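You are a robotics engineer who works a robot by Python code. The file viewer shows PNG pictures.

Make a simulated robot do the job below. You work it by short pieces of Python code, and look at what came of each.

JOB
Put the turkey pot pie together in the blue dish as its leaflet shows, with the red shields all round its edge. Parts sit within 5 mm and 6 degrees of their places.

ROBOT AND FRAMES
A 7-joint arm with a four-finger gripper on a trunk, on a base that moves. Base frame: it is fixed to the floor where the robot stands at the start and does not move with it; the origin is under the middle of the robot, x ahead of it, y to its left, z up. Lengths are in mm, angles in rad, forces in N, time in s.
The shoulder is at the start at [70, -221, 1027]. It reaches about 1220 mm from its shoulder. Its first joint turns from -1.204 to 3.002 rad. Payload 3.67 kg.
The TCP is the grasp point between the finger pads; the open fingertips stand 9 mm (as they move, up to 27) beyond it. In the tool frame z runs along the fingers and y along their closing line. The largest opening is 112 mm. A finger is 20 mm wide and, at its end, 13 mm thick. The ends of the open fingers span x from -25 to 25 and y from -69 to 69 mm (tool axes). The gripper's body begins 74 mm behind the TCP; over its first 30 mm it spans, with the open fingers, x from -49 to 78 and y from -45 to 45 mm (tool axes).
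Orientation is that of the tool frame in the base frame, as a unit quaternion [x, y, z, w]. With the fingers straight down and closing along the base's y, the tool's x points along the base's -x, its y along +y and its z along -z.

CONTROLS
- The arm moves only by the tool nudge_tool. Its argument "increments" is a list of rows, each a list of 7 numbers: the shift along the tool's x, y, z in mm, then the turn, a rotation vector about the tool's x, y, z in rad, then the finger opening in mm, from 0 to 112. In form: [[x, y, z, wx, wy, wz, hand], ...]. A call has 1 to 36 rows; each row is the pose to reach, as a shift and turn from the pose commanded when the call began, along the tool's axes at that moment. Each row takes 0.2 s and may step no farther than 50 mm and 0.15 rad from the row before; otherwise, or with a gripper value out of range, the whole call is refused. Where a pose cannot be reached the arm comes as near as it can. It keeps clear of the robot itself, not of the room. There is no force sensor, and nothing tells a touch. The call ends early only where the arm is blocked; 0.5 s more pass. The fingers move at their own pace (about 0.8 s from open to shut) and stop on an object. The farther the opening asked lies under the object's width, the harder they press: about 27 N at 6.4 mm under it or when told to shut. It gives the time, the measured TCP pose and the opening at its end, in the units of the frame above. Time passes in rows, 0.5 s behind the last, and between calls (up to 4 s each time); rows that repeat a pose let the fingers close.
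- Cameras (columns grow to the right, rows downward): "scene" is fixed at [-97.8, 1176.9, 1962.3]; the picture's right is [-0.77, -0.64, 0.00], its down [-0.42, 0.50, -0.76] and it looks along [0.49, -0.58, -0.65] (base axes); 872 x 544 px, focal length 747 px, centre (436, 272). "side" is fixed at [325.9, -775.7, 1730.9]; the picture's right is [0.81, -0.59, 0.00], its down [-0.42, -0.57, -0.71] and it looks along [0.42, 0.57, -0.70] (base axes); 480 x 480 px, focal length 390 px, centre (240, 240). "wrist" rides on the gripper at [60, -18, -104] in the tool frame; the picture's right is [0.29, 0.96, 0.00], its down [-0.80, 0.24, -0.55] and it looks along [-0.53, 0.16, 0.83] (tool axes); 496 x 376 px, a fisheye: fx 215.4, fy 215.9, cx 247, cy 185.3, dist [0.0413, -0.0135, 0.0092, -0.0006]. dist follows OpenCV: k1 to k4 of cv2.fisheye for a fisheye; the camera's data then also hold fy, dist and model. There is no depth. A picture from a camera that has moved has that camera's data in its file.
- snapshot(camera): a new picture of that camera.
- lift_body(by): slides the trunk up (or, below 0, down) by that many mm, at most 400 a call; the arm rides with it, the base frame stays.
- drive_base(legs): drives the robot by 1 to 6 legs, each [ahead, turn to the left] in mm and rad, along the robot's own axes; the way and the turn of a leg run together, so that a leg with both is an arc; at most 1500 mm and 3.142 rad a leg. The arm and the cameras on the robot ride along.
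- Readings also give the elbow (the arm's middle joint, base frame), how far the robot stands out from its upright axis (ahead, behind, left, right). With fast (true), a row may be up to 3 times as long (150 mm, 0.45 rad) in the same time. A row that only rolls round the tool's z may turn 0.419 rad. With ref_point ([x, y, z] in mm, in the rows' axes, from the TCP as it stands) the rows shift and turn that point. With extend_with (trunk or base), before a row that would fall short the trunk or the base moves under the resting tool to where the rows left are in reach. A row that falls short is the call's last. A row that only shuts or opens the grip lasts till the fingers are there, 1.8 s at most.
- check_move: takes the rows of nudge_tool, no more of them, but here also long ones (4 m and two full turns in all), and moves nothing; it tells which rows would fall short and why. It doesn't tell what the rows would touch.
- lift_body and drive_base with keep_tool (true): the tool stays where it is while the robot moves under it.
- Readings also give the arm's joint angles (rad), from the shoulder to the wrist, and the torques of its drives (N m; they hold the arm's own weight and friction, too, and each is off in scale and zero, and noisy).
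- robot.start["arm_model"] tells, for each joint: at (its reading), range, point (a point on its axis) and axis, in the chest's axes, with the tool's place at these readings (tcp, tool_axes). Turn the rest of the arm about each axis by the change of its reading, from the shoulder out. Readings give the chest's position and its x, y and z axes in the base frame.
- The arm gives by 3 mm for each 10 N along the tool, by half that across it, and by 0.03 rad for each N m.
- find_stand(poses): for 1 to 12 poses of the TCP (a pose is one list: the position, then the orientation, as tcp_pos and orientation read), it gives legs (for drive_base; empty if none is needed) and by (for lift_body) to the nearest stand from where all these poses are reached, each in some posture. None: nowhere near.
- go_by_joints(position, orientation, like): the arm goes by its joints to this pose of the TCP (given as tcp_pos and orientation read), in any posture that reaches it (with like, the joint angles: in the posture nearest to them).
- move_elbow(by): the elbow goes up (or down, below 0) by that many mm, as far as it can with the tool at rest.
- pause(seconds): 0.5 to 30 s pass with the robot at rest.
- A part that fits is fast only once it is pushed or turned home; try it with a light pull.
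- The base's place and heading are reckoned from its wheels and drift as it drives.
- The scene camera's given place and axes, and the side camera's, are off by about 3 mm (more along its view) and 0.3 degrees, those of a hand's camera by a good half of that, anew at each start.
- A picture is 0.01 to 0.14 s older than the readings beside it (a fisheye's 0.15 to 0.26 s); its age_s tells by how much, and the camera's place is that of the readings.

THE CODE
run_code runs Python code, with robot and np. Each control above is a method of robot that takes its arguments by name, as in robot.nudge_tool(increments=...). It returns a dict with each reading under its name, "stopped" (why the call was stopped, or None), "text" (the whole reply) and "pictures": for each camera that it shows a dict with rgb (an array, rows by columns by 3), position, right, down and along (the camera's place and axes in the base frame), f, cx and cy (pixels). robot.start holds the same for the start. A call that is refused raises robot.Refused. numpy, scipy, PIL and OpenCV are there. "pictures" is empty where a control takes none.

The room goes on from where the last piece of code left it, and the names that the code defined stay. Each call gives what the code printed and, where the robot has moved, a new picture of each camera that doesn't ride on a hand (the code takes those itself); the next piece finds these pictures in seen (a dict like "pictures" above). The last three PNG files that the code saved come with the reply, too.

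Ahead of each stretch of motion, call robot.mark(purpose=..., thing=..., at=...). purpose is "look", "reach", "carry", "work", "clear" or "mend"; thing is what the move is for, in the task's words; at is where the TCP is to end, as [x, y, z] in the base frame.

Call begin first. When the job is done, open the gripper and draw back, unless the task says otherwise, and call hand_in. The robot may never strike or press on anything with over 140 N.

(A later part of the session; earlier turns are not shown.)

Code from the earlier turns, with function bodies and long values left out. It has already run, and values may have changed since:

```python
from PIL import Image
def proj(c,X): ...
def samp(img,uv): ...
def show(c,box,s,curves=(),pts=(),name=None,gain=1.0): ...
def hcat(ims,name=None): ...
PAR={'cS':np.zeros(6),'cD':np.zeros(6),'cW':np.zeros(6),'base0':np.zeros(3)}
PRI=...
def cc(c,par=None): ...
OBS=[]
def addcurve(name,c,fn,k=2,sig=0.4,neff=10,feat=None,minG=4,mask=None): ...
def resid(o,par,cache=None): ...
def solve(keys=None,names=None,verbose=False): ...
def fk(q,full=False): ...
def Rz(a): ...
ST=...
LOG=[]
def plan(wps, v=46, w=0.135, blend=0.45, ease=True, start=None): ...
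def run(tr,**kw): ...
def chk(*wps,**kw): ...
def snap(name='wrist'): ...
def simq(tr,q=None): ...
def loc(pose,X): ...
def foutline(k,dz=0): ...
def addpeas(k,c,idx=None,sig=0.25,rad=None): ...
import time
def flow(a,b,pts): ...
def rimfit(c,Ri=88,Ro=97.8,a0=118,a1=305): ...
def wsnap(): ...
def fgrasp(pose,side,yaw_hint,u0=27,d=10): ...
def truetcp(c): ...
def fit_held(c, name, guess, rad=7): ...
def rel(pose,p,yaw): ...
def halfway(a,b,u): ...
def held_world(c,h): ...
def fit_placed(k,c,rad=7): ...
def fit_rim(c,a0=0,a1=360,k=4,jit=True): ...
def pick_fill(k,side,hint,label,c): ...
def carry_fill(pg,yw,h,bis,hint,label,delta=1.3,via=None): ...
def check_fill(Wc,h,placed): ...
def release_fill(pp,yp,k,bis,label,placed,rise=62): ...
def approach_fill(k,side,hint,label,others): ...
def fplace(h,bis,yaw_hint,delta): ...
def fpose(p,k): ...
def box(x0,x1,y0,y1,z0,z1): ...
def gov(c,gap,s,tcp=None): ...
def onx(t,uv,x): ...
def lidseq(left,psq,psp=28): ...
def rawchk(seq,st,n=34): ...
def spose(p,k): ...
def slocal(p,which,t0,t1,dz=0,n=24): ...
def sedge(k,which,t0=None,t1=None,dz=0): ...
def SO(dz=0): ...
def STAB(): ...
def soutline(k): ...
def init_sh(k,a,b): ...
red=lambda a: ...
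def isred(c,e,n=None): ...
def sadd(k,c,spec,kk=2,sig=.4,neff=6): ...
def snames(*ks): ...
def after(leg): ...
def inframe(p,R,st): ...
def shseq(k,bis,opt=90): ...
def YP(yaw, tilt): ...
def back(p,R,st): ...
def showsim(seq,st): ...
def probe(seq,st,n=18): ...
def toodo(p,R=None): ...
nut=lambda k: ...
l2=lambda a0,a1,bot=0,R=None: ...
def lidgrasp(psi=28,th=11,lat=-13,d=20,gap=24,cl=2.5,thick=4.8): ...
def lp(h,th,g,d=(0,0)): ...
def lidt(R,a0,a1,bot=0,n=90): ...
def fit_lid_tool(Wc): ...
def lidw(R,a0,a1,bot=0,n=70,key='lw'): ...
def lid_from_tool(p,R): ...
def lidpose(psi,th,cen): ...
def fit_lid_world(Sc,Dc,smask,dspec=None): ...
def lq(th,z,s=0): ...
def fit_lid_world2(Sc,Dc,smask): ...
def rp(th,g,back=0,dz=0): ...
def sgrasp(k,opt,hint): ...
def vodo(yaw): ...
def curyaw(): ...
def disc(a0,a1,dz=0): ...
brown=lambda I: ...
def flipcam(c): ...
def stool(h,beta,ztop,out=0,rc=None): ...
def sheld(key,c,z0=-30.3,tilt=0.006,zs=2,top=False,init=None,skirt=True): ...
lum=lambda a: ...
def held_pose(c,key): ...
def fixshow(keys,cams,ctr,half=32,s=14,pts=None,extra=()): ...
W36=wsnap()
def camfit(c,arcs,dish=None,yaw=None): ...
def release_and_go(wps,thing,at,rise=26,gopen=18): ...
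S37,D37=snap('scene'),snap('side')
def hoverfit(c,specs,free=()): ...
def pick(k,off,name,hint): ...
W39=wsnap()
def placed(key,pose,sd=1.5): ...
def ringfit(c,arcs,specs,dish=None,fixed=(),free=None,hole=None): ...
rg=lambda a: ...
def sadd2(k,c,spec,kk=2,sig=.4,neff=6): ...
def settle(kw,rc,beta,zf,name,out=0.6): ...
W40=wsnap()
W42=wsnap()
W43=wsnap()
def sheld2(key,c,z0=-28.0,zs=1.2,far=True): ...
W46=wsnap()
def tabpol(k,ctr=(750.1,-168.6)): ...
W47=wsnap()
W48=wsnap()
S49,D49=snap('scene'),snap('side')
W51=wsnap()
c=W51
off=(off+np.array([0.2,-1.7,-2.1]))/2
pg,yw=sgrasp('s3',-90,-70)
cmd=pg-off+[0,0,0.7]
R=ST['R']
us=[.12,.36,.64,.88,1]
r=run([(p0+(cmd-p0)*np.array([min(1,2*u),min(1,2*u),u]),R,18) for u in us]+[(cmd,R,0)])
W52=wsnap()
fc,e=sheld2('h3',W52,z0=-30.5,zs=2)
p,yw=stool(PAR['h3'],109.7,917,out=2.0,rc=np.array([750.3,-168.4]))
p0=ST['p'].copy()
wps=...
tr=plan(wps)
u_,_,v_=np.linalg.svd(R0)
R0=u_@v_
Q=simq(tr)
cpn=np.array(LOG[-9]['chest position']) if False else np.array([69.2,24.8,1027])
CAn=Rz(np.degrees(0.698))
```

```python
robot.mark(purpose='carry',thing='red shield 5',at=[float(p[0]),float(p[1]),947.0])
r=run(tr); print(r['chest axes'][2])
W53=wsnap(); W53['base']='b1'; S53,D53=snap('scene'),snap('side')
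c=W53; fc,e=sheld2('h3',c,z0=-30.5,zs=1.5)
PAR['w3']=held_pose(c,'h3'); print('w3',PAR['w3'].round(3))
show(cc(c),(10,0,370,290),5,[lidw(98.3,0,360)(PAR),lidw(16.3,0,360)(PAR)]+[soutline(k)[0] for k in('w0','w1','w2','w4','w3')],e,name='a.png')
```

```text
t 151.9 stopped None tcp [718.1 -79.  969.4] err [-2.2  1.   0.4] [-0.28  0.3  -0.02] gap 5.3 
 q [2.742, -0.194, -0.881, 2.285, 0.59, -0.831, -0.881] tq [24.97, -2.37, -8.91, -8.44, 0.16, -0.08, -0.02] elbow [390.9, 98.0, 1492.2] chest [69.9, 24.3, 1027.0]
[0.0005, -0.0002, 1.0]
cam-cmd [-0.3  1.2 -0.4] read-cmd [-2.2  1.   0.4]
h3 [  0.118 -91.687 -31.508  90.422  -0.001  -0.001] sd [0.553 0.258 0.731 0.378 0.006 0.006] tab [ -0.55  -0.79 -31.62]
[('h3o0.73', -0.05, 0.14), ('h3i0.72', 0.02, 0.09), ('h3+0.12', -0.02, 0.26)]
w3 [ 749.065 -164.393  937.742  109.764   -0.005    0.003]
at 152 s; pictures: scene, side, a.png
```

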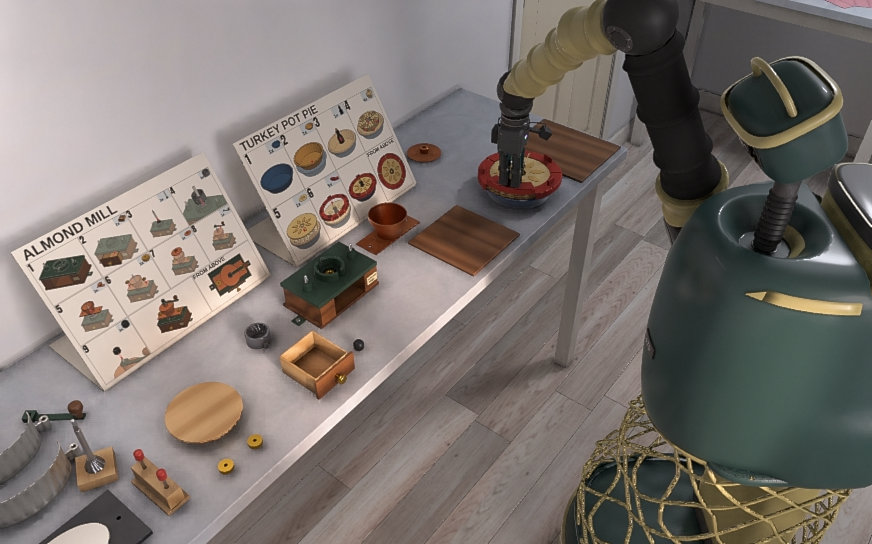

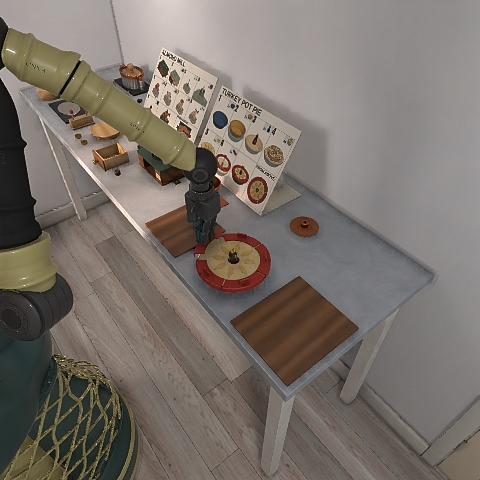

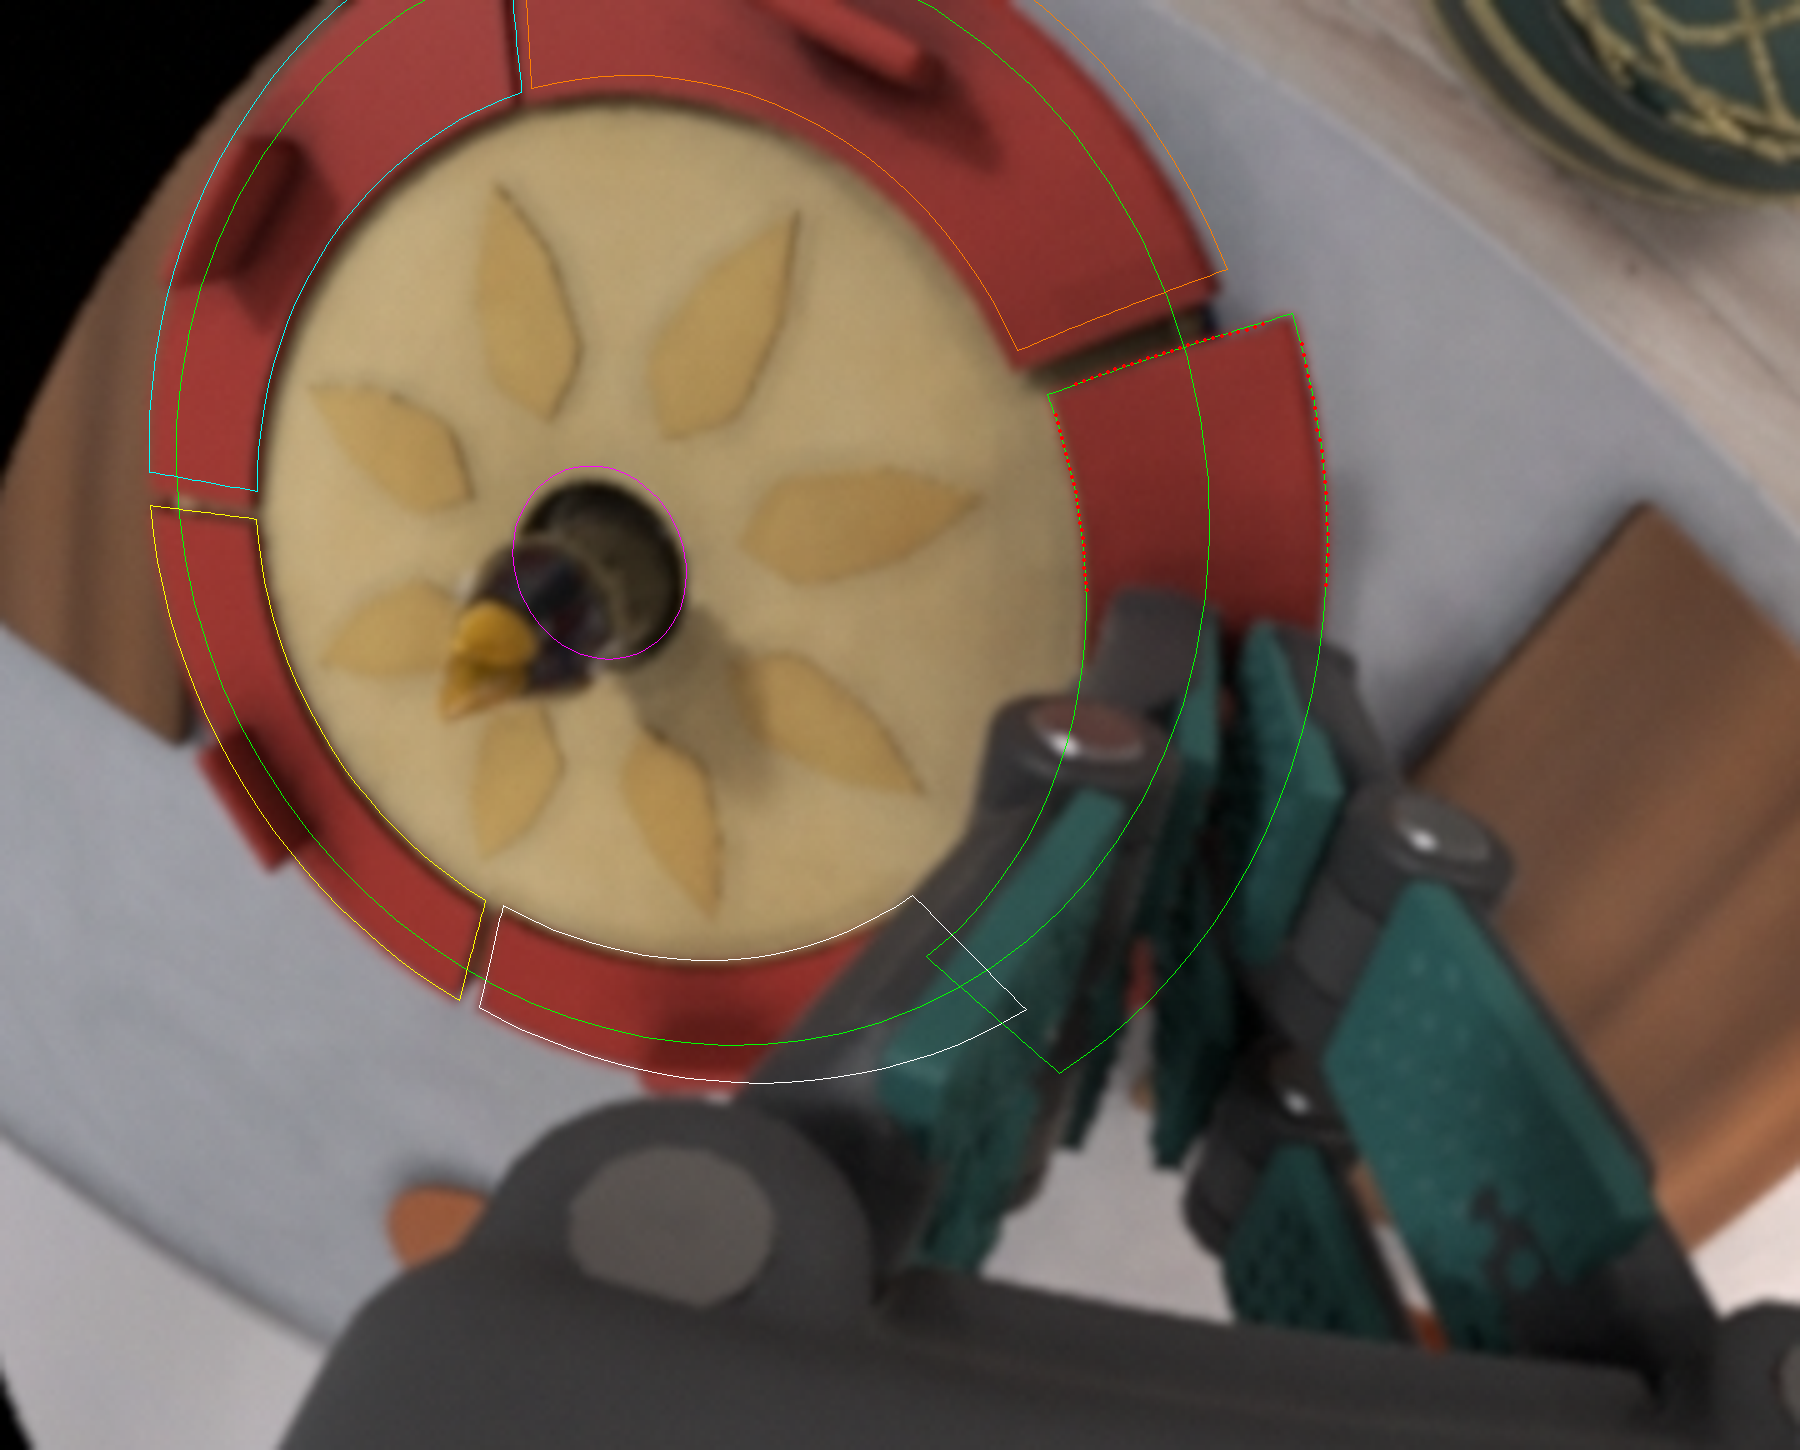

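```python
c=W53
PRI['w4']=(PRI['w4'][0],np.array([1.5,1.5,1.0,.7,.008,.008]))
SP53=[('w4',[('o',.03,.33),('i',.05,.95),('-',.2,.8)]),('w0',[('o',.72,.95),('i',.05,.95),('+',.15,.85)]),('w1',[('o',.05,.3),('o',.72,.95),('i',.05,.95),('+',.15,.85)]),('w2',[('o',.05,.3),('i',.05,.8),('-',.15,.85)])]
E=ringfit(c,[],SP53)
PAR['w3']=held_pose(c,'h3'); print('w3',PAR['w3'].round(3)); print(PAR['w4'])
for k in('w0','w1','w2','w3','w4'): print(k,tabpol(k))
def ends(k,s): return sedge(k,s,0,1)(PAR)[[0,-1]]
def gaps(order=('w0','w1','w2','w3','w4')):
    for a,b in zip(order,order[1:]+order[:1]):
        A,B=ends(a,'+')[:,:2],ends(b,'-')[:,:2]; t=(A[1]-A[0]); t/=np.linalg.norm(t); n=np.array([-t[1],t[0]])
        print(a,b,'gap in/out',((B-A)@n).round(1),'step',((B-A)@t).round(1))
gaps()
show(cc(c),(10,0,370,290),5,[lidw(98.3,0,360)(PAR),lidw(16.3,0,360)(PAR)]+[soutline(k)[0] for k in('w0','w1','w2','w4','w3')],E,name='a.png')
fixshow(['w0','w1','w2','w4','w3'],(S53,D53),[750,-165,915],half=46,s=10).save('b.png')
```

```text
true [714.58 -76.59 969.78] true-cmd [-5.69  3.41  0.78] [0.725 0.714 0.518 0.003 0.003 0.002] [-0.006 -0.003 -0.003]
[('w4o0.03', 0.06, 0.08), ('w4i0.05', -0.03, 0.15), ('w4-0.2', 0.04, 0.13), ('w0o0.72', -0.16, 0.1), ('w0i0.05', 0.2, 0.31), ('w0+0.15', -0.41, 0.06), ('w1o0.05', -0.06, 0.16), ('w1o0.72', -0.16, 0.06), ('w1i0.05', 0.18, 0.11), ('w1+0.15', 0.17, 0.09), ('w2o0.05', -0.35, 0.07), ('w2i0.05', 0.29, 0.27), ('w2-0.15', 0.16, 0.16)]
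[('w4', array([ 749.86, -168.08,  917.49, -179.37])), ('w0', array([ 750.03, -168.45,  916.69, -106.64])), ('w1', array([ 751.3 , -168.42,  916.81,  -34.6 ])), ('w2', array([ 750.03, -167.67,  916.55,   36.94]))]
w3 [ 745.067 -163.296  938.928  109.707   -0.007   -0.004]
[ 749.857 -168.077  917.489 -179.37     0.       0.004]
w0 [  90.77 -106.71 -106.64]
w1 [ 91.79 -34.08 -34.6 ]
w2 [91.41 37.43 36.94]
w3 [ 97.63 111.44 109.71]
w4 [  91.14 -179.7  -179.37]
w0 w1 gap in/out [4.9 6.3] step [0.3 0.3]
w1 w2 gap in/out [3.8 4.9] step [-1.3 -1.3]
w2 w3 gap in/out [10.8 12.5] step [2.5 2.4]
w3 w4 gap in/out [3.4 4.1] step [-6.7 -6.7]
w4 w0 gap in/out [5.  6.8] step [-0.1 -0.1]
at 152 s; pictures: a.png, b.png
```

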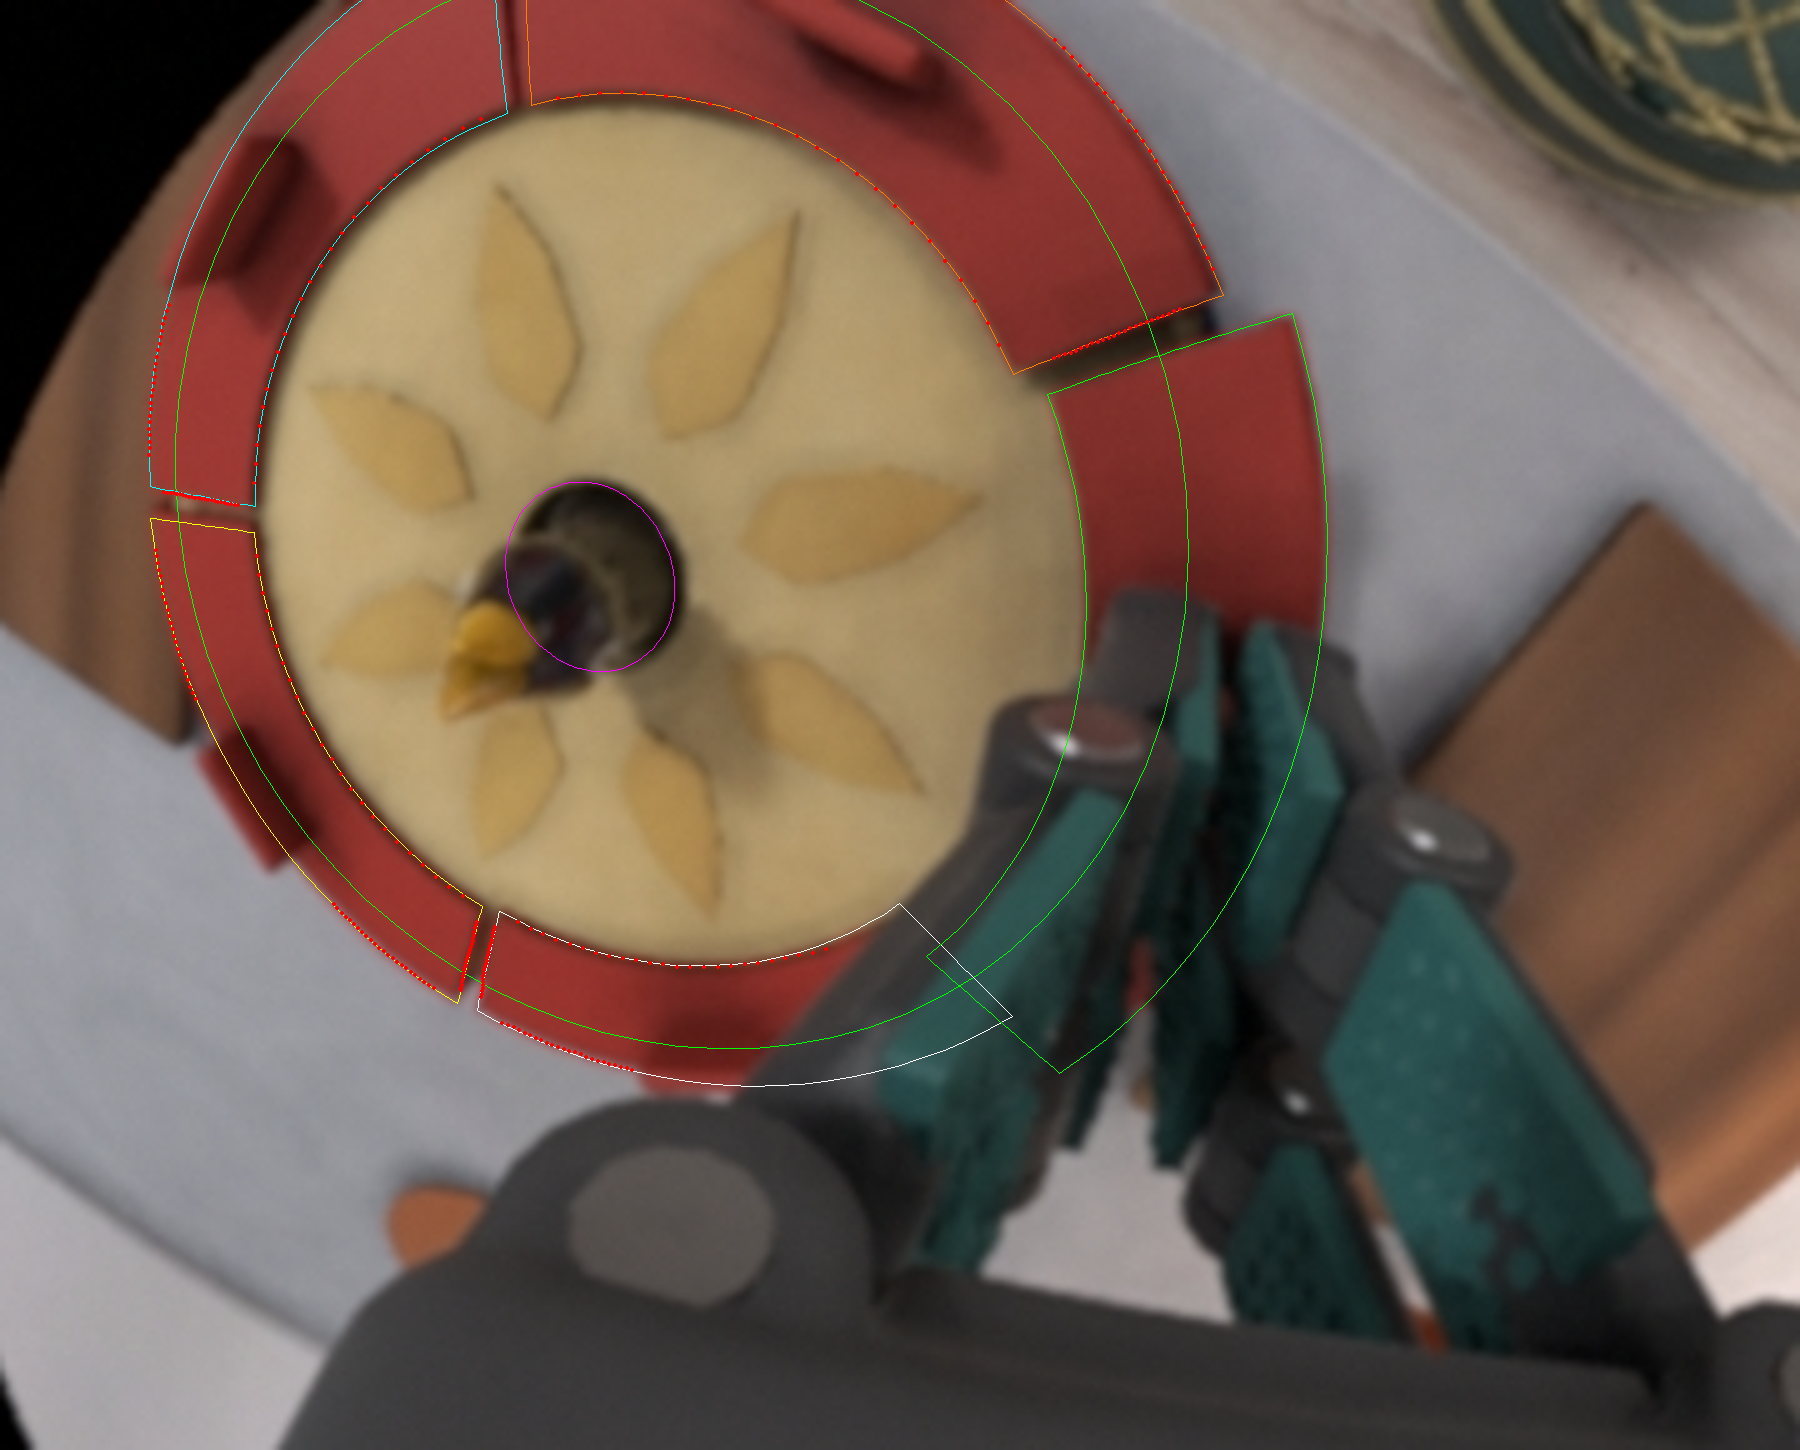

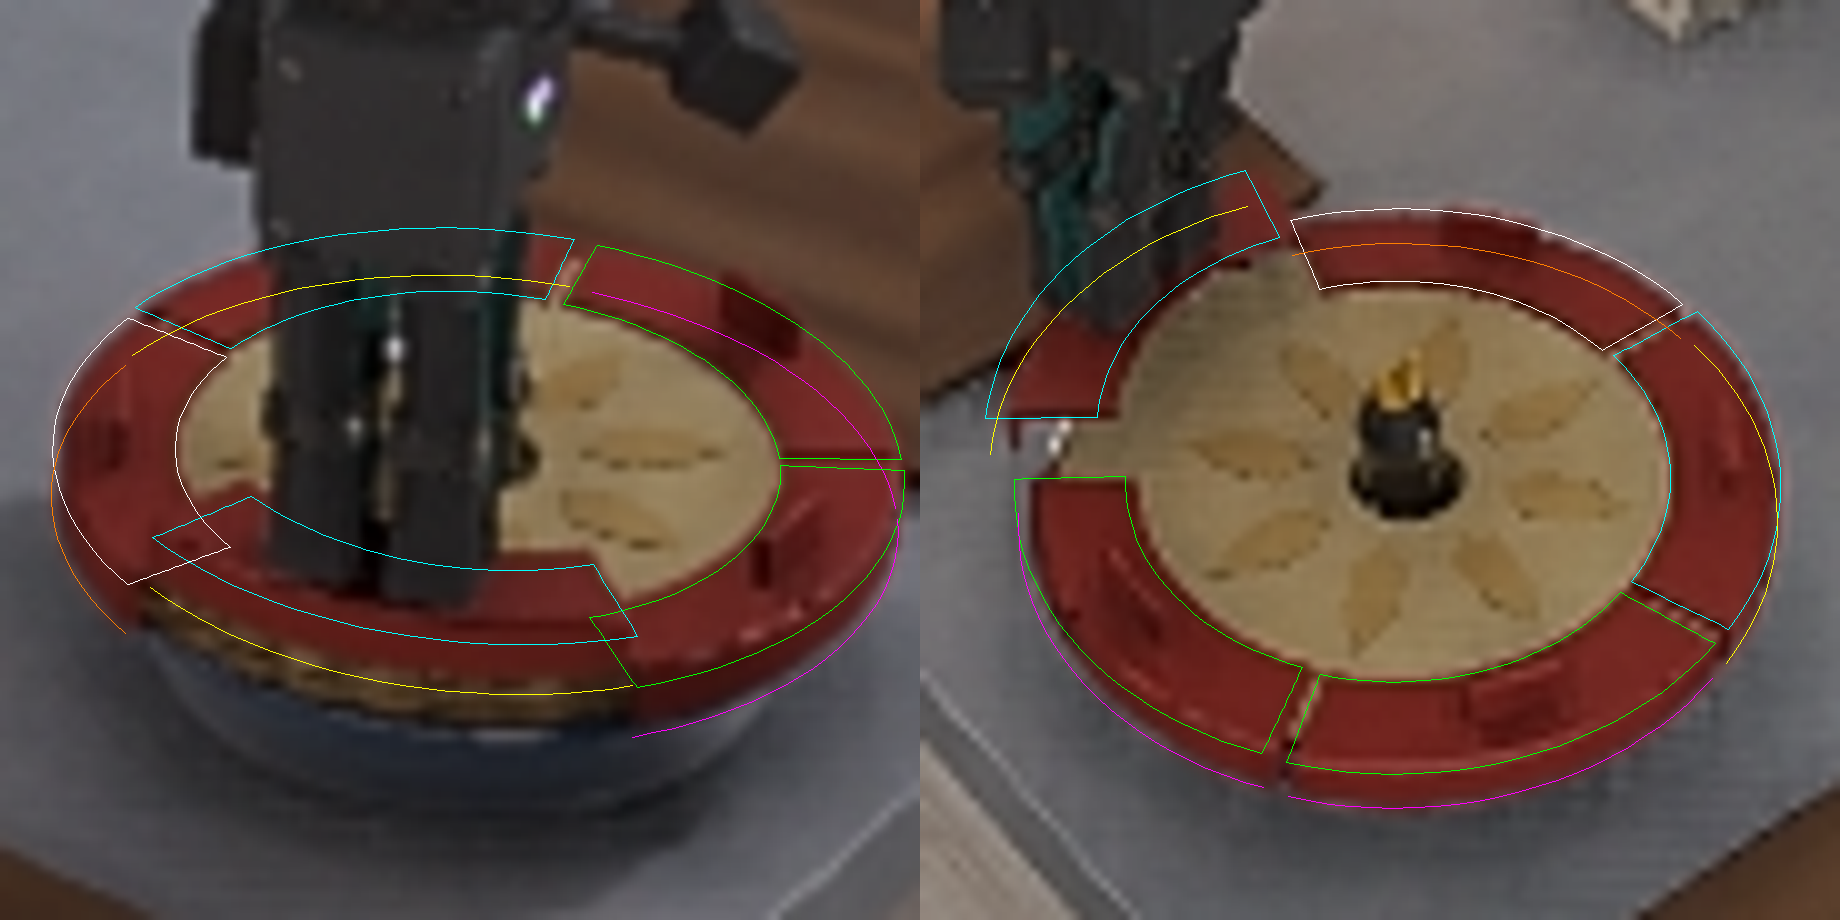

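```python
WS=[W36,W39,W40,W42,W43,W46,W47,W48,W53]
def rect(c,z=915.,half=115,s=2,ctr=(751,-169)):
    xs=np.arange(-half,half,1/s)+0.5/s; X,Y=np.meshgrid(ctr[0]+xs,ctr[1]-xs); P=np.stack([X,Y,np.full_like(X,z)],-1)
    uv=proj(cc(c),P.reshape(-1,3)); return samp(c['rgb'],uv).reshape(X.shape+(3,)),P
ims=[Image.fromarray(np.clip(rect(c)[0],0,255).astype('u1')) for c in (W39,W42,W46,W53,S49,D49,S53,D53)]
a=hcat(ims[:4]); b=hcat(ims[4:]); o=Image.new('RGB',(a.width,a.height*2)); o.paste(a,(0,0)); o.paste(b,(0,a.height)); o.save('a.png')
```

```text
at 152 s; pictures: a.png
```

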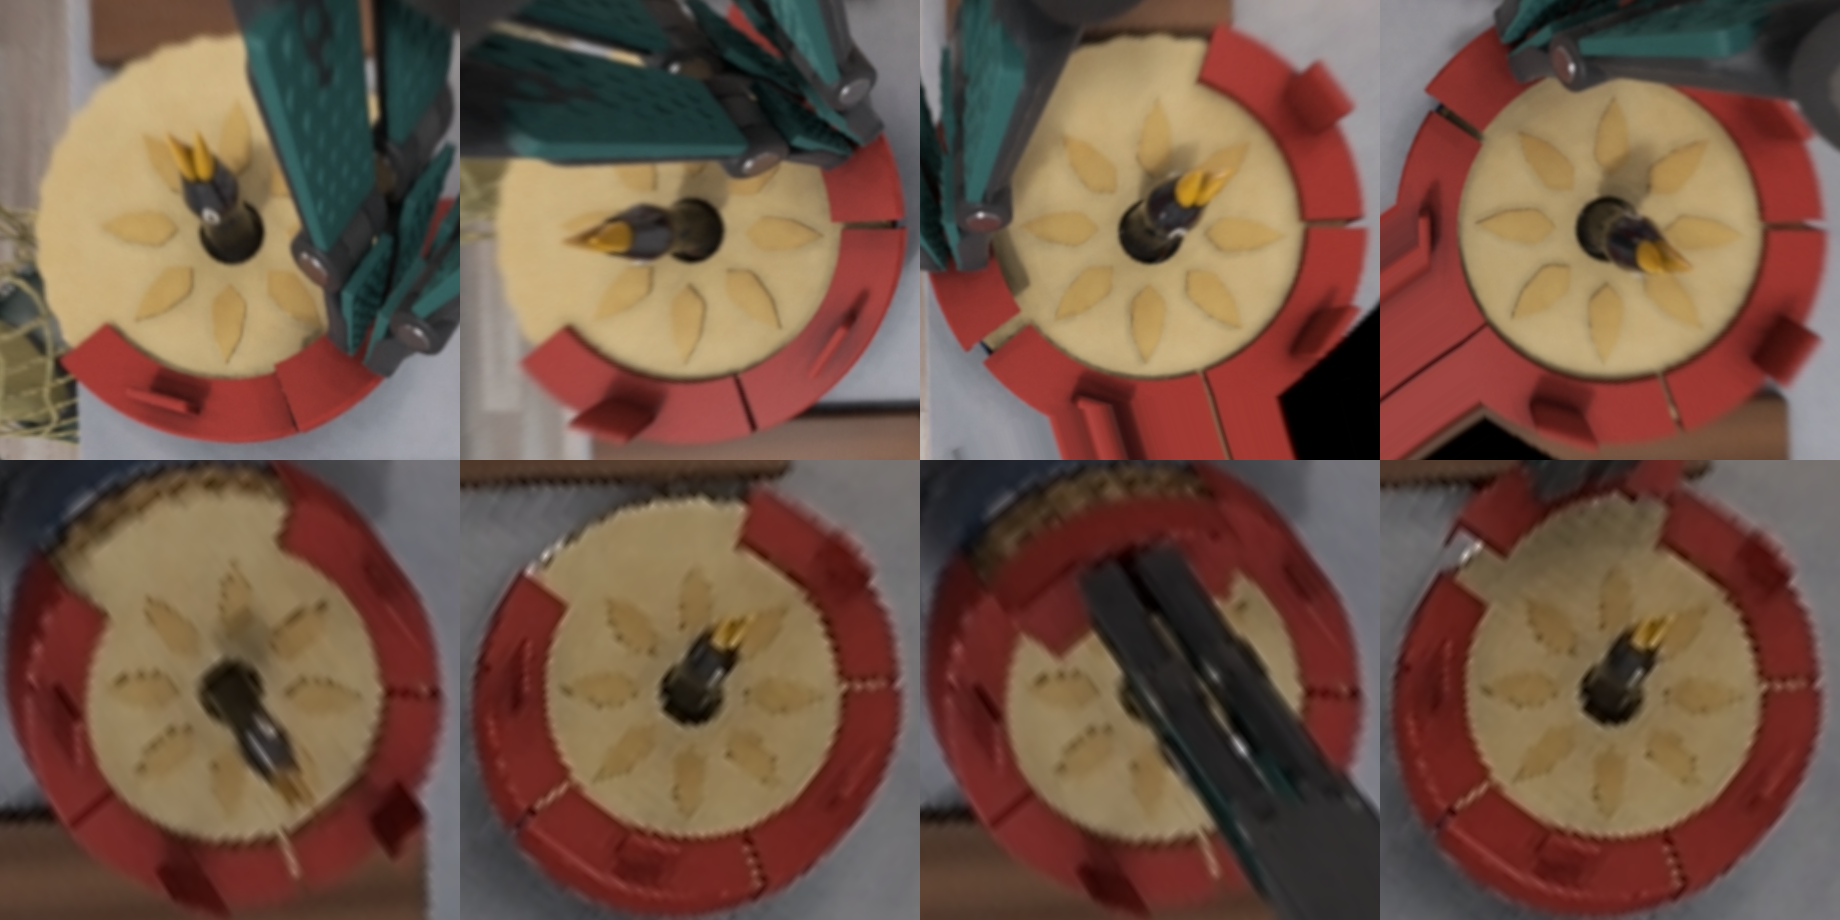

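```python
from scipy import ndimage as ndi
def leafcent(c,ks):
    I,P=rect(c,915.3); I=I.astype(float); f=(I[...,0]-I[...,2])/(I.sum(-1)+1); out={}
    for k_ in ks:
        a=np.radians(-2+45*k_); u=np.array([np.cos(a),np.sin(a)]); Dd=P[...,:2]-PAR['lw'][:2]; rr=Dd@u; tt=Dd@[-u[1],u[0]]
        win=(rr>21)&(rr<70)&(np.abs(tt)<np.minimum(14,rr*0.42)); core=(np.abs(rr-43)<6)&(np.abs(tt)<3); bg=win&((np.abs(tt)>11.5)|(rr>64)&(np.abs(tt)>5))
        lo,hi=np.median(f[bg]),np.median(f[core]); w=np.clip((f-lo)/(hi-lo)*2-0.5,0,1)*win
        m=ndi.label(w>0.3)[0]; lab=np.bincount(m[core]).argmax(); w=w*ndi.binary_dilation(m==lab,iterations=2)
        cen=(P*w[...,None]).sum((0,1))/w.sum(); out[k_]=(proj(cc(c),cen[None])[0],w.sum()/4,cen)
    return out
VIS={id(W36):[3,4,5,2],id(W39):[4,5,6],id(W40):[4,5,6],id(W42):[5,6,7,0],id(W43):[5,6,7,0],id(W46):[0,3,4,5,6,7],id(W47):[0,3,4,5,6,7],id(W48):[0,3,4,5,6,7],id(W53):[0,1,2,3,4,5,6],id(S49):[0,1,3,4,5],id(D49):[0,2,3,4,5,6,7],id(S37):[0,1,3,4,5],id(D37):[0,2,3,4,5,6,7]}
LC={}
for c in WS+[S49,D49,S37,D37]:
    LC[id(c)]=leafcent(c,VIS[id(c)])
    print(c['kind'],[(k_,int(v[1]),round(float(np.hypot(*(v[2][:2]-PAR['lw'][:2]))),1),round(float(np.degrees(np.arctan2(*(v[2][:2]-PAR['lw'][:2])[::-1]))%360-45*k_+180)%360-180,1)) for k_,v in LC[id(c)].items()])
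```

```text
W [(3, 486, 45.2, -3.9), (4, 474, 43.4, -3.6), (5, 472, 42.3, -1.7), (2, 472, 44.4, -3.2)]
W [(4, 476, 44.0, -3.2), (5, 467, 43.7, -2.3), (6, 457, 43.1, -2.0)]
W [(4, 471, 44.0, -2.9), (5, 470, 44.0, -2.2), (6, 457, 43.3, -2.3)]
W [(5, 461, 43.6, -2.8), (6, 474, 42.4, -2.4), (7, 484, 43.5, -1.0), (0, 454, 44.4, -0.8)]
W [(5, 462, 43.6, -2.7), (6, 471, 42.5, -2.2), (7, 483, 43.6, -1.1), (0, 459, 44.5, -1.0)]
W [(0, 460, 44.0, -1.5), (3, 476, 45.4, -2.7), (4, 459, 44.6, -3.2), (5, 454, 44.0, -3.1), (6, 462, 43.1, -2.9), (7, 477, 43.8, -1.6)]
W [(0, 462, 44.0, -1.6), (3, 481, 45.5, -2.5), (4, 463, 44.5, -3.0), (5, 456, 44.1, -3.0), (6, 460, 43.2, -3.0), (7, 476, 43.8, -1.8)]
W [(0, 464, 44.1, -1.5), (3, 487, 45.5, -2.6), (4, 465, 44.5, -3.0), (5, 454, 44.1, -3.0), (6, 461, 43.2, -2.9), (7, 480, 43.8, -1.7)]
W [(0, 616, 39.6, -3.1), (1, 472, 45.0, 0.6), (2, 488, 45.7, -0.6), (3, 474, 47.7, -2.7), (4, 475, 46.2, -5.1), (5, 490, 44.4, -5.3), (6, 470, 42.2, -4.3)]
S [(0, 498, 43.3, -1.5), (1, 525, 45.0, -1.4), (3, 450, 44.8, -2.7), (4, 494, 43.3, -3.2), (5, 519, 43.6, -2.6)]
D [(0, 470, 43.8, -2.7), (2, 531, 41.4, -4.6), (3, 482, 44.3, -2.6), (4, 471, 43.4, -2.3), (5, 445, 43.4, -1.8), (6, 425, 42.9, -2.3), (7, 459, 43.3, -1.3)]
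S [(0, 512, 43.0, -1.5), (1, 504, 44.8, -1.4), (3, 444, 45.1, -2.9), (4, 506, 43.5, -3.0), (5, 513, 43.6, -2.6)]
D [(0, 472, 43.3, -2.5), (2, 522, 41.4, -4.2), (3, 498, 44.3, -2.6), (4, 487, 43.6, -2.2), (5, 442, 43.8, -1.6), (6, 423, 43.3, -2.3), (7, 459, 43.0, -1.4)]
at 152 s; pictures: none, as the robot has not moved
```

```python
PAR['lf']=np.array([43.9,-2.3,0.9]); PRI['lf']=(PAR['lf'].copy(),np.array([2,2,.3]))
PAR['sp']=np.array([2.0,-1.5,15.8]); PRI['sp']=(PAR['sp'].copy(),np.array([1.,1.,1.]))
def leafpt(ks): 
    ks=np.array(ks)
    return lambda p:np.c_[p['lw'][0]+p['lf'][0]*np.cos(np.radians(p['lf'][1]+45*ks)),p['lw'][1]+p['lf'][0]*np.sin(np.radians(p['lf'][1]+45*ks)),np.full(len(ks),p['lw'][2]+p['lf'][2])]
def prof(p,which,t0,t1,sel):
    X=slocal(p,which,t0,t1); rc_,dzi,_=p['sp']; sel=np.asarray(sel,float)
    if which=='o':
        r=np.hypot(X[:,0],X[:,1]); ph=np.radians(np.clip(sel,0,90)); rn=r-rc_+rc_*np.cos(ph); X=np.c_[X[:,:2]*(rn/r)[:,None],np.where(sel<0,-14.5,-rc_+rc_*np.sin(ph))]
    else: X=X+np.c_[0*sel,0*sel,sel*dzi]
    return X
def sil(k_,c,which,t0,t1):
    cam=cc(c); pose=PAR[k_]; n=24
    cands=[90,75,60,45,30,15,0,-1] if which=='o' else [0,1]
    U=np.array([proj(cam,loc(pose,prof(PAR,which,t0,t1,np.full(n,s)))) for s in cands])
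    X=slocal(PAR,which,t0,t1); rad=X/np.linalg.norm(X,axis=1)[:,None]
    outw=rad if which=='o' else -rad if which=='i' else np.c_[-rad[:,1],rad[:,0],0*rad[:,0]]*(1 if which=='+' else -1)
    t=np.gradient(U[0],axis=0); nn=np.c_[t[:,1],-t[:,0]]; nn*=np.sign(((proj(cam,loc(pose,X+outw))-proj(cam,loc(pose,X)))*nn).sum(1))[:,None]
    sel=np.array(cands)[np.argmax((U*nn).sum(-1),0)]
    return lambda p:loc(p[k_],prof(p,which,t0,t1,sel))
RING=[]
def radd(k_,c,spec,kk,sig=.35):
    out=[]
    for w,t0,t1 in spec:
        nm='R'+k_+w+str(t0); ne=6*(t1-t0)**.5 if w in 'oi' else 2.5
        out.append(addcurve(nm,c,sil(k_,c,w,t0,t1),kk,sig=sig,neff=ne,feat=rg,minG=6,mask=lambda e:(e[:,1]>3)&(e[:,0]>3)))
    return np.vstack(out)
OO=[('o',.05,.33),('o',.7,.95)]; II=[('i',.05,.95)]; EP=[('+',.15,.8)]; EM=[('-',.15,.8)]
s39={'w0':[('o',.05,.9)]+[('i',.05,.9)]+EM}
s42={'w1':[('o',.05,.9)]+II+EP,'w0':OO+II+EM}
s46={'w0':[('o',.03,.3)]+II+EM,'w1':[('o',.8,.95)]+II+EP,'w2':OO+II+EP+EM}
SPECS=[(W39,s39),(W40,s39),(W42,s42),(W43,s42),(W46,s46),(W47,s46),
 (W53,{'w4':[('o',.03,.33)]+II+EM,'w0':[('o',.72,.95)]+II+EP,'w1':OO+II+EP+EM,'w2':[('o',.05,.3),('i',.05,.8)]+EM,'w3':[('o',.73,.97),('i',.72,.97)]+EP}),
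 (S49,{'w0':OO+II,'w1':OO+II,'w2':OO+II+EP,'w4':[('o',.1,.95)]+II+EM}),(D49,{'w0':[('o',.05,.95)]+II,'w1':OO+II,'w2':OO+II+EP,'w4':[('o',.05,.95)]+II+EM}),
 (S53,{'w3':[('i',.72,.95),('i',.03,.15),('o',.15,.85)]}),(D53,{'w3':[('i',.3,.95),('o',.78,.97),('o',.03,.2)]+EP})]
PAR['w3']=PAR['w3']+[3,-2.5,0,0,0,0]; PRI['w3']=(np.r_[PAR['w3'][:2],938,109.75,-0.005,0.002],np.array([6,6,2,.5,.005,.005]))
for k_ in('w0','w1','w2','w4'): PRI[k_]=(np.r_[PAR[k_][:2],917.3,PAR[k_][3],0,0],np.array([4,4,1.,1.5,.006,.006]))
PRI['lw']=(PAR['lw'].copy(),np.array([2,2,1,.003,.003])); PRI['ss']=(PAR['ss'].copy(),np.array([1,1,.7,.7]))
BK={k_:v.copy() for k_,v in PAR.items()}
def ringsolve(SPECS,extra=(),its=(3,2),keys=None):
    cams=[c for c,_ in SPECS]; E={}
    for kk in its:
        OBS[:]=[o for o in OBS if not o[0].startswith('R')]
        for c,sp in SPECS:
            E[id(c)]=np.vstack([radd(k_,c,s,kk if c['kind'][0]=='W' else min(kk,1.5)) for k_,s in sp.items()])
            if id(c) in LC:
                L={k_:v for k_,v in LC[id(c)].items() if 420<v[1]<515}
                OBS.append(('Rleaf',c,leafpt(list(L)),np.array([v[0] for v in L.values()]),None,1/(0.5 if c['kind'][0]=='W' else 0.3)))
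        keep=list(OBS); OBS[:]=[o for o in OBS if o[0].startswith('R') or (o[0][:3] in('lwB','diB') and any(o[1] is c for c in cams+list(extra))) or (o[0][:2]=='lw' and o[1]['kind'][0]!='W')]
        try: sd=solve(keys+[c['jit'] for c in cams+list(extra) if 'jit' in c],None)
        finally: OBS[:]=keep
    return sd,E
t0_=time.time()
L=LC[id(W36)]
sd,EE=ringsolve(SPECS,keys=['w0','w1','w2','w3','w4','lw','lf','sp','ss'])
print(time.time()-t0_)
for k_ in['w0','w1','w2','w3','w4','lw','lf','sp','ss']: print(k_,PAR[k_].round(3),sd[k_].round(2), tabpol(k_) if k_[0]=='w' else '')
gaps(); print(truetcp(W53)[0]-ST['p'])
for c,_ in SPECS: print(c['kind'],[(o[0][1:],float(np.mean(resid(o,PAR)).round(1)) if o[4] is not None else float(np.std(resid(o,PAR)).round(2))) for o in OBS if o[1] is c and o[0][0]=='R'])
```

```text
49.643609046936035
w0 [ 750.435 -168.478  917.444 -106.365    0.002   -0.002] [0.24 0.44 0.41 0.12 0.   0.  ] [  90.69 -106.18 -106.36]
w1 [ 750.646 -168.725  917.724  -35.008   -0.001    0.006] [0.42 0.33 0.44 0.16 0.   0.  ] [ 91.42 -34.88 -35.01]
w2 [ 749.286 -168.812  916.815   36.691   -0.002    0.   ] [0.5  0.45 0.45 0.28 0.   0.  ] [90.12 36.89 36.69]
w3 [ 748.603 -167.423  939.054  109.627   -0.005    0.004] [0.6  0.56 0.5  0.36 0.   0.  ] [ 92.52 110.26 109.63]
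w4 [ 752.452 -170.241  918.232 -179.017    0.002    0.003] [0.48 0.32 0.53 0.21 0.01 0.01] [  88.59 -177.93 -179.02]
lw [ 751.767 -170.368  914.102   -0.003   -0.001] [0.15 0.16 0.22 0.   0.  ] 
lf [43.873 -2.256  1.129] [0.11 0.14 0.21] 
sp [ 1.643 -0.146 15.8  ] [0.43 0.25 1.  ] 
ss [ 75.782 106.281  34.83    0.476] [0.42 0.43 0.29 0.47] 
w0 w1 gap in/out [3.3 4.2] step [0.3 0.2]
w1 w2 gap in/out [3.6 4.6] step [-1.4 -1.4]
w2 w3 gap in/out [6.4 8.1] step [0.9 0.9]
w3 w4 gap in/out [3.3 4.2] step [-4.8 -4.8]
w4 w0 gap in/out [2.3 3.9] step [0.5 0.4]
[-3.001  0.542 -0.561]
W [('w0o0.05', 0.0), ('w0i0.05', 0.0), ('w0-0.15', 0.1), ('leaf', 0.26)]
W [('w0o0.05', -0.0), ('w0i0.05', 0.0), ('w0-0.15', 0.1), ('leaf', 0.25)]
W [('w1o0.05', 0.0), ('w1i0.05', 0.0), ('w1+0.15', -0.1), ('w0o0.05', -0.1), ('w0o0.7', 0.1), ('w0i0.05', -0.0), ('w0-0.15', 0.0), ('leaf', 0.33)]
W [('w1o0.05', 0.0), ('w1i0.05', 0.0), ('w1+0.15', -0.1), ('w0o0.05', -0.0), ('w0o0.7', -0.0), ('w0i0.05', -0.1), ('w0-0.15', 0.0), ('leaf', 0.33)]
W [('w0o0.03', 0.0), ('w0i0.05', -0.0), ('w0-0.15', 0.0), ('w1o0.8', -0.1), ('w1i0.05', -0.0), ('w1+0.15', 0.0), ('w2o0.05', 0.1), ('w2o0.7', 0.0), ('w2i0.05', -0.1), ('w2+0.15', 0.0), ('w2-0.15', -0.1), ('leaf', 0.28)]
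W [('w0o0.03', 0.1), ('w0i0.05', -0.0), ('w0-0.15', -0.0), ('w1o0.8', -0.0), ('w1i0.05', -0.1), ('w1+0.15', 0.0), ('w2o0.05', 0.1), ('w2o0.7', 0.1), ('w2i0.05', -0.1), ('w2+0.15', 0.1), ('w2-0.15', -0.1), ('leaf', 0.35)]
W [('w4o0.03', 0.1), ('w4i0.05', -0.0), ('w4-0.15', 0.1), ('w0o0.72', -0.0), ('w0i0.05', -0.0), ('w0+0.15', -0.1), ('w1o0.05', 0.0), ('w1o0.7', -0.1), ('w1i0.05', 0.1), ('w1+0.15', 0.2), ('w1-0.15', -0.1), ('w2o0.05', -0.2), ('w2i0.05', 0.0), ('w2-0.15', 0.1), ('w3+0.15', -0.0), ('leaf', 0.42)]
S [('w0o0.05', -0.0), ('w0o0.7', 0.1), ('w0i0.05', 0.1), ('w1o0.05', -0.0), ('w1o0.7', -0.1), ('w1i0.05', 0.1), ('w2o0.05', -0.1), ('w2o0.7', 0.0), ('w2i0.05', 0.2), ('w2+0.15', 0.1), ('w4o0.1', 0.0), ('w4i0.05', 0.1), ('w4-0.15', -0.2), ('leaf', 0.18)]
D [('w0o0.05', 0.1), ('w0i0.05', 0.0), ('w1o0.05', -0.1), ('w1o0.7', -0.2), ('w1i0.05', 0.1), ('w2o0.05', -0.1), ('w2o0.7', -0.1), ('w2i0.05', 0.0), ('w2+0.15', -0.2), ('w4o0.05', -0.2), ('w4i0.05', -0.1), ('w4-0.15', -0.1), ('leaf', 0.13)]
S [('w3i0.72', 0.0), ('w3i0.03', 0.4), ('w3o0.15', -0.1)]
D [('w3i0.3', -0.2), ('w3o0.78', 0.1), ('w3o0.03', 0.1), ('w3+0.15', 0.2)]
at 152 s; pictures: none, as the robot has not moved
```

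```python
PAR['w3']=held_pose(W53,'h3'); print(PAR['w3'].round(2))
sd,EE=ringsolve(SPECS,its=(2.5,2),keys=['w0','w1','w2','w3','w4','lw','lf','sp','ss'])
for k_ in['w0','w1','w2','w3','w4','lw','lf','sp','ss']: print(k_,PAR[k_].round(3),sd[k_].round(2), tabpol(k_) if k_[0]=='w' else '')
gaps(); print(truetcp(W53)[0]-ST['p'],held_pose(W53,'h3').round(2))
for c,_ in SPECS[-5:]: print(c['kind'],[(o[0][1:],float(np.mean(resid(o,PAR)).round(1))) for o in OBS if o[1] is c and o[0][:3]=='Rw3'])
c=W53
show(cc(c),(10,0,370,290),5,[lidw(98.3,0,360)(PAR),lidw(15.8,0,360)(PAR)]+[soutline(k_)[0] for k_ in('w0','w1','w2','w4','w3')],EE[id(c)],name='a.png')
fixshow(['w0','w1','w2','w4','w3'],(S53,D53),[750,-165,915],half=46,s=10).save('b.png')
```

```text
[ 747.72 -165.96  936.98  109.87   -0.      0.  ]
w0 [ 750.526 -168.586  917.492 -106.36     0.001   -0.002] [0.24 0.44 0.41 0.12 0.   0.  ] [  90.77 -106.1  -106.36]
w1 [ 750.701 -168.844  917.825  -35.027   -0.       0.006] [0.41 0.33 0.44 0.16 0.   0.  ] [ 91.53 -34.94 -35.03]
w2 [ 749.28  -168.889  916.848   36.615   -0.002   -0.001] [0.5  0.45 0.45 0.28 0.   0.  ] [90.07 36.78 36.61]
w3 [ 747.595 -166.828  939.309  109.687   -0.004    0.004] [0.45 0.52 0.5  0.33 0.   0.  ] [ 93.43 110.77 109.69]
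w4 [ 752.738 -170.637  917.966 -179.038    0.002    0.003] [0.47 0.3  0.52 0.21 0.01 0.01] [  88.32 -177.69 -179.04]
lw [ 751.848 -170.517  914.106   -0.003   -0.001] [0.15 0.16 0.22 0.   0.  ] 
lf [43.803 -2.253  1.171] [0.11 0.14 0.21] 
sp [ 1.815 -0.219 15.8  ] [0.43 0.24 1.  ] 
ss [ 75.73  106.194  34.799   0.453] [0.41 0.42 0.29 0.46] 
w0 w1 gap in/out [3.3 4.2] step [0.3 0.2]
w1 w2 gap in/out [3.6 4.6] step [-1.5 -1.5]
w2 w3 gap in/out [7.7 9.6] step [1.2 1.2]
w3 w4 gap in/out [3.2 4.1] step [-6.4 -6.5]
w4 w0 gap in/out [2.  3.7] step [0.5 0.4]
[-2.616  0.019 -0.7  ] [ 748.11 -166.43  936.68  109.88   -0.      0.01]
W [('w3o0.73', 0.0), ('w3i0.72', 0.2), ('w3+0.15', -0.0)]
S []
D []
S [('w3i0.72', -0.2), ('w3i0.03', 0.4), ('w3o0.15', -0.2)]
D [('w3i0.3', -0.4), ('w3o0.78', -0.3), ('w3o0.03', -0.1), ('w3+0.15', 0.2)]
at 152 s; pictures: a.png, b.png
```

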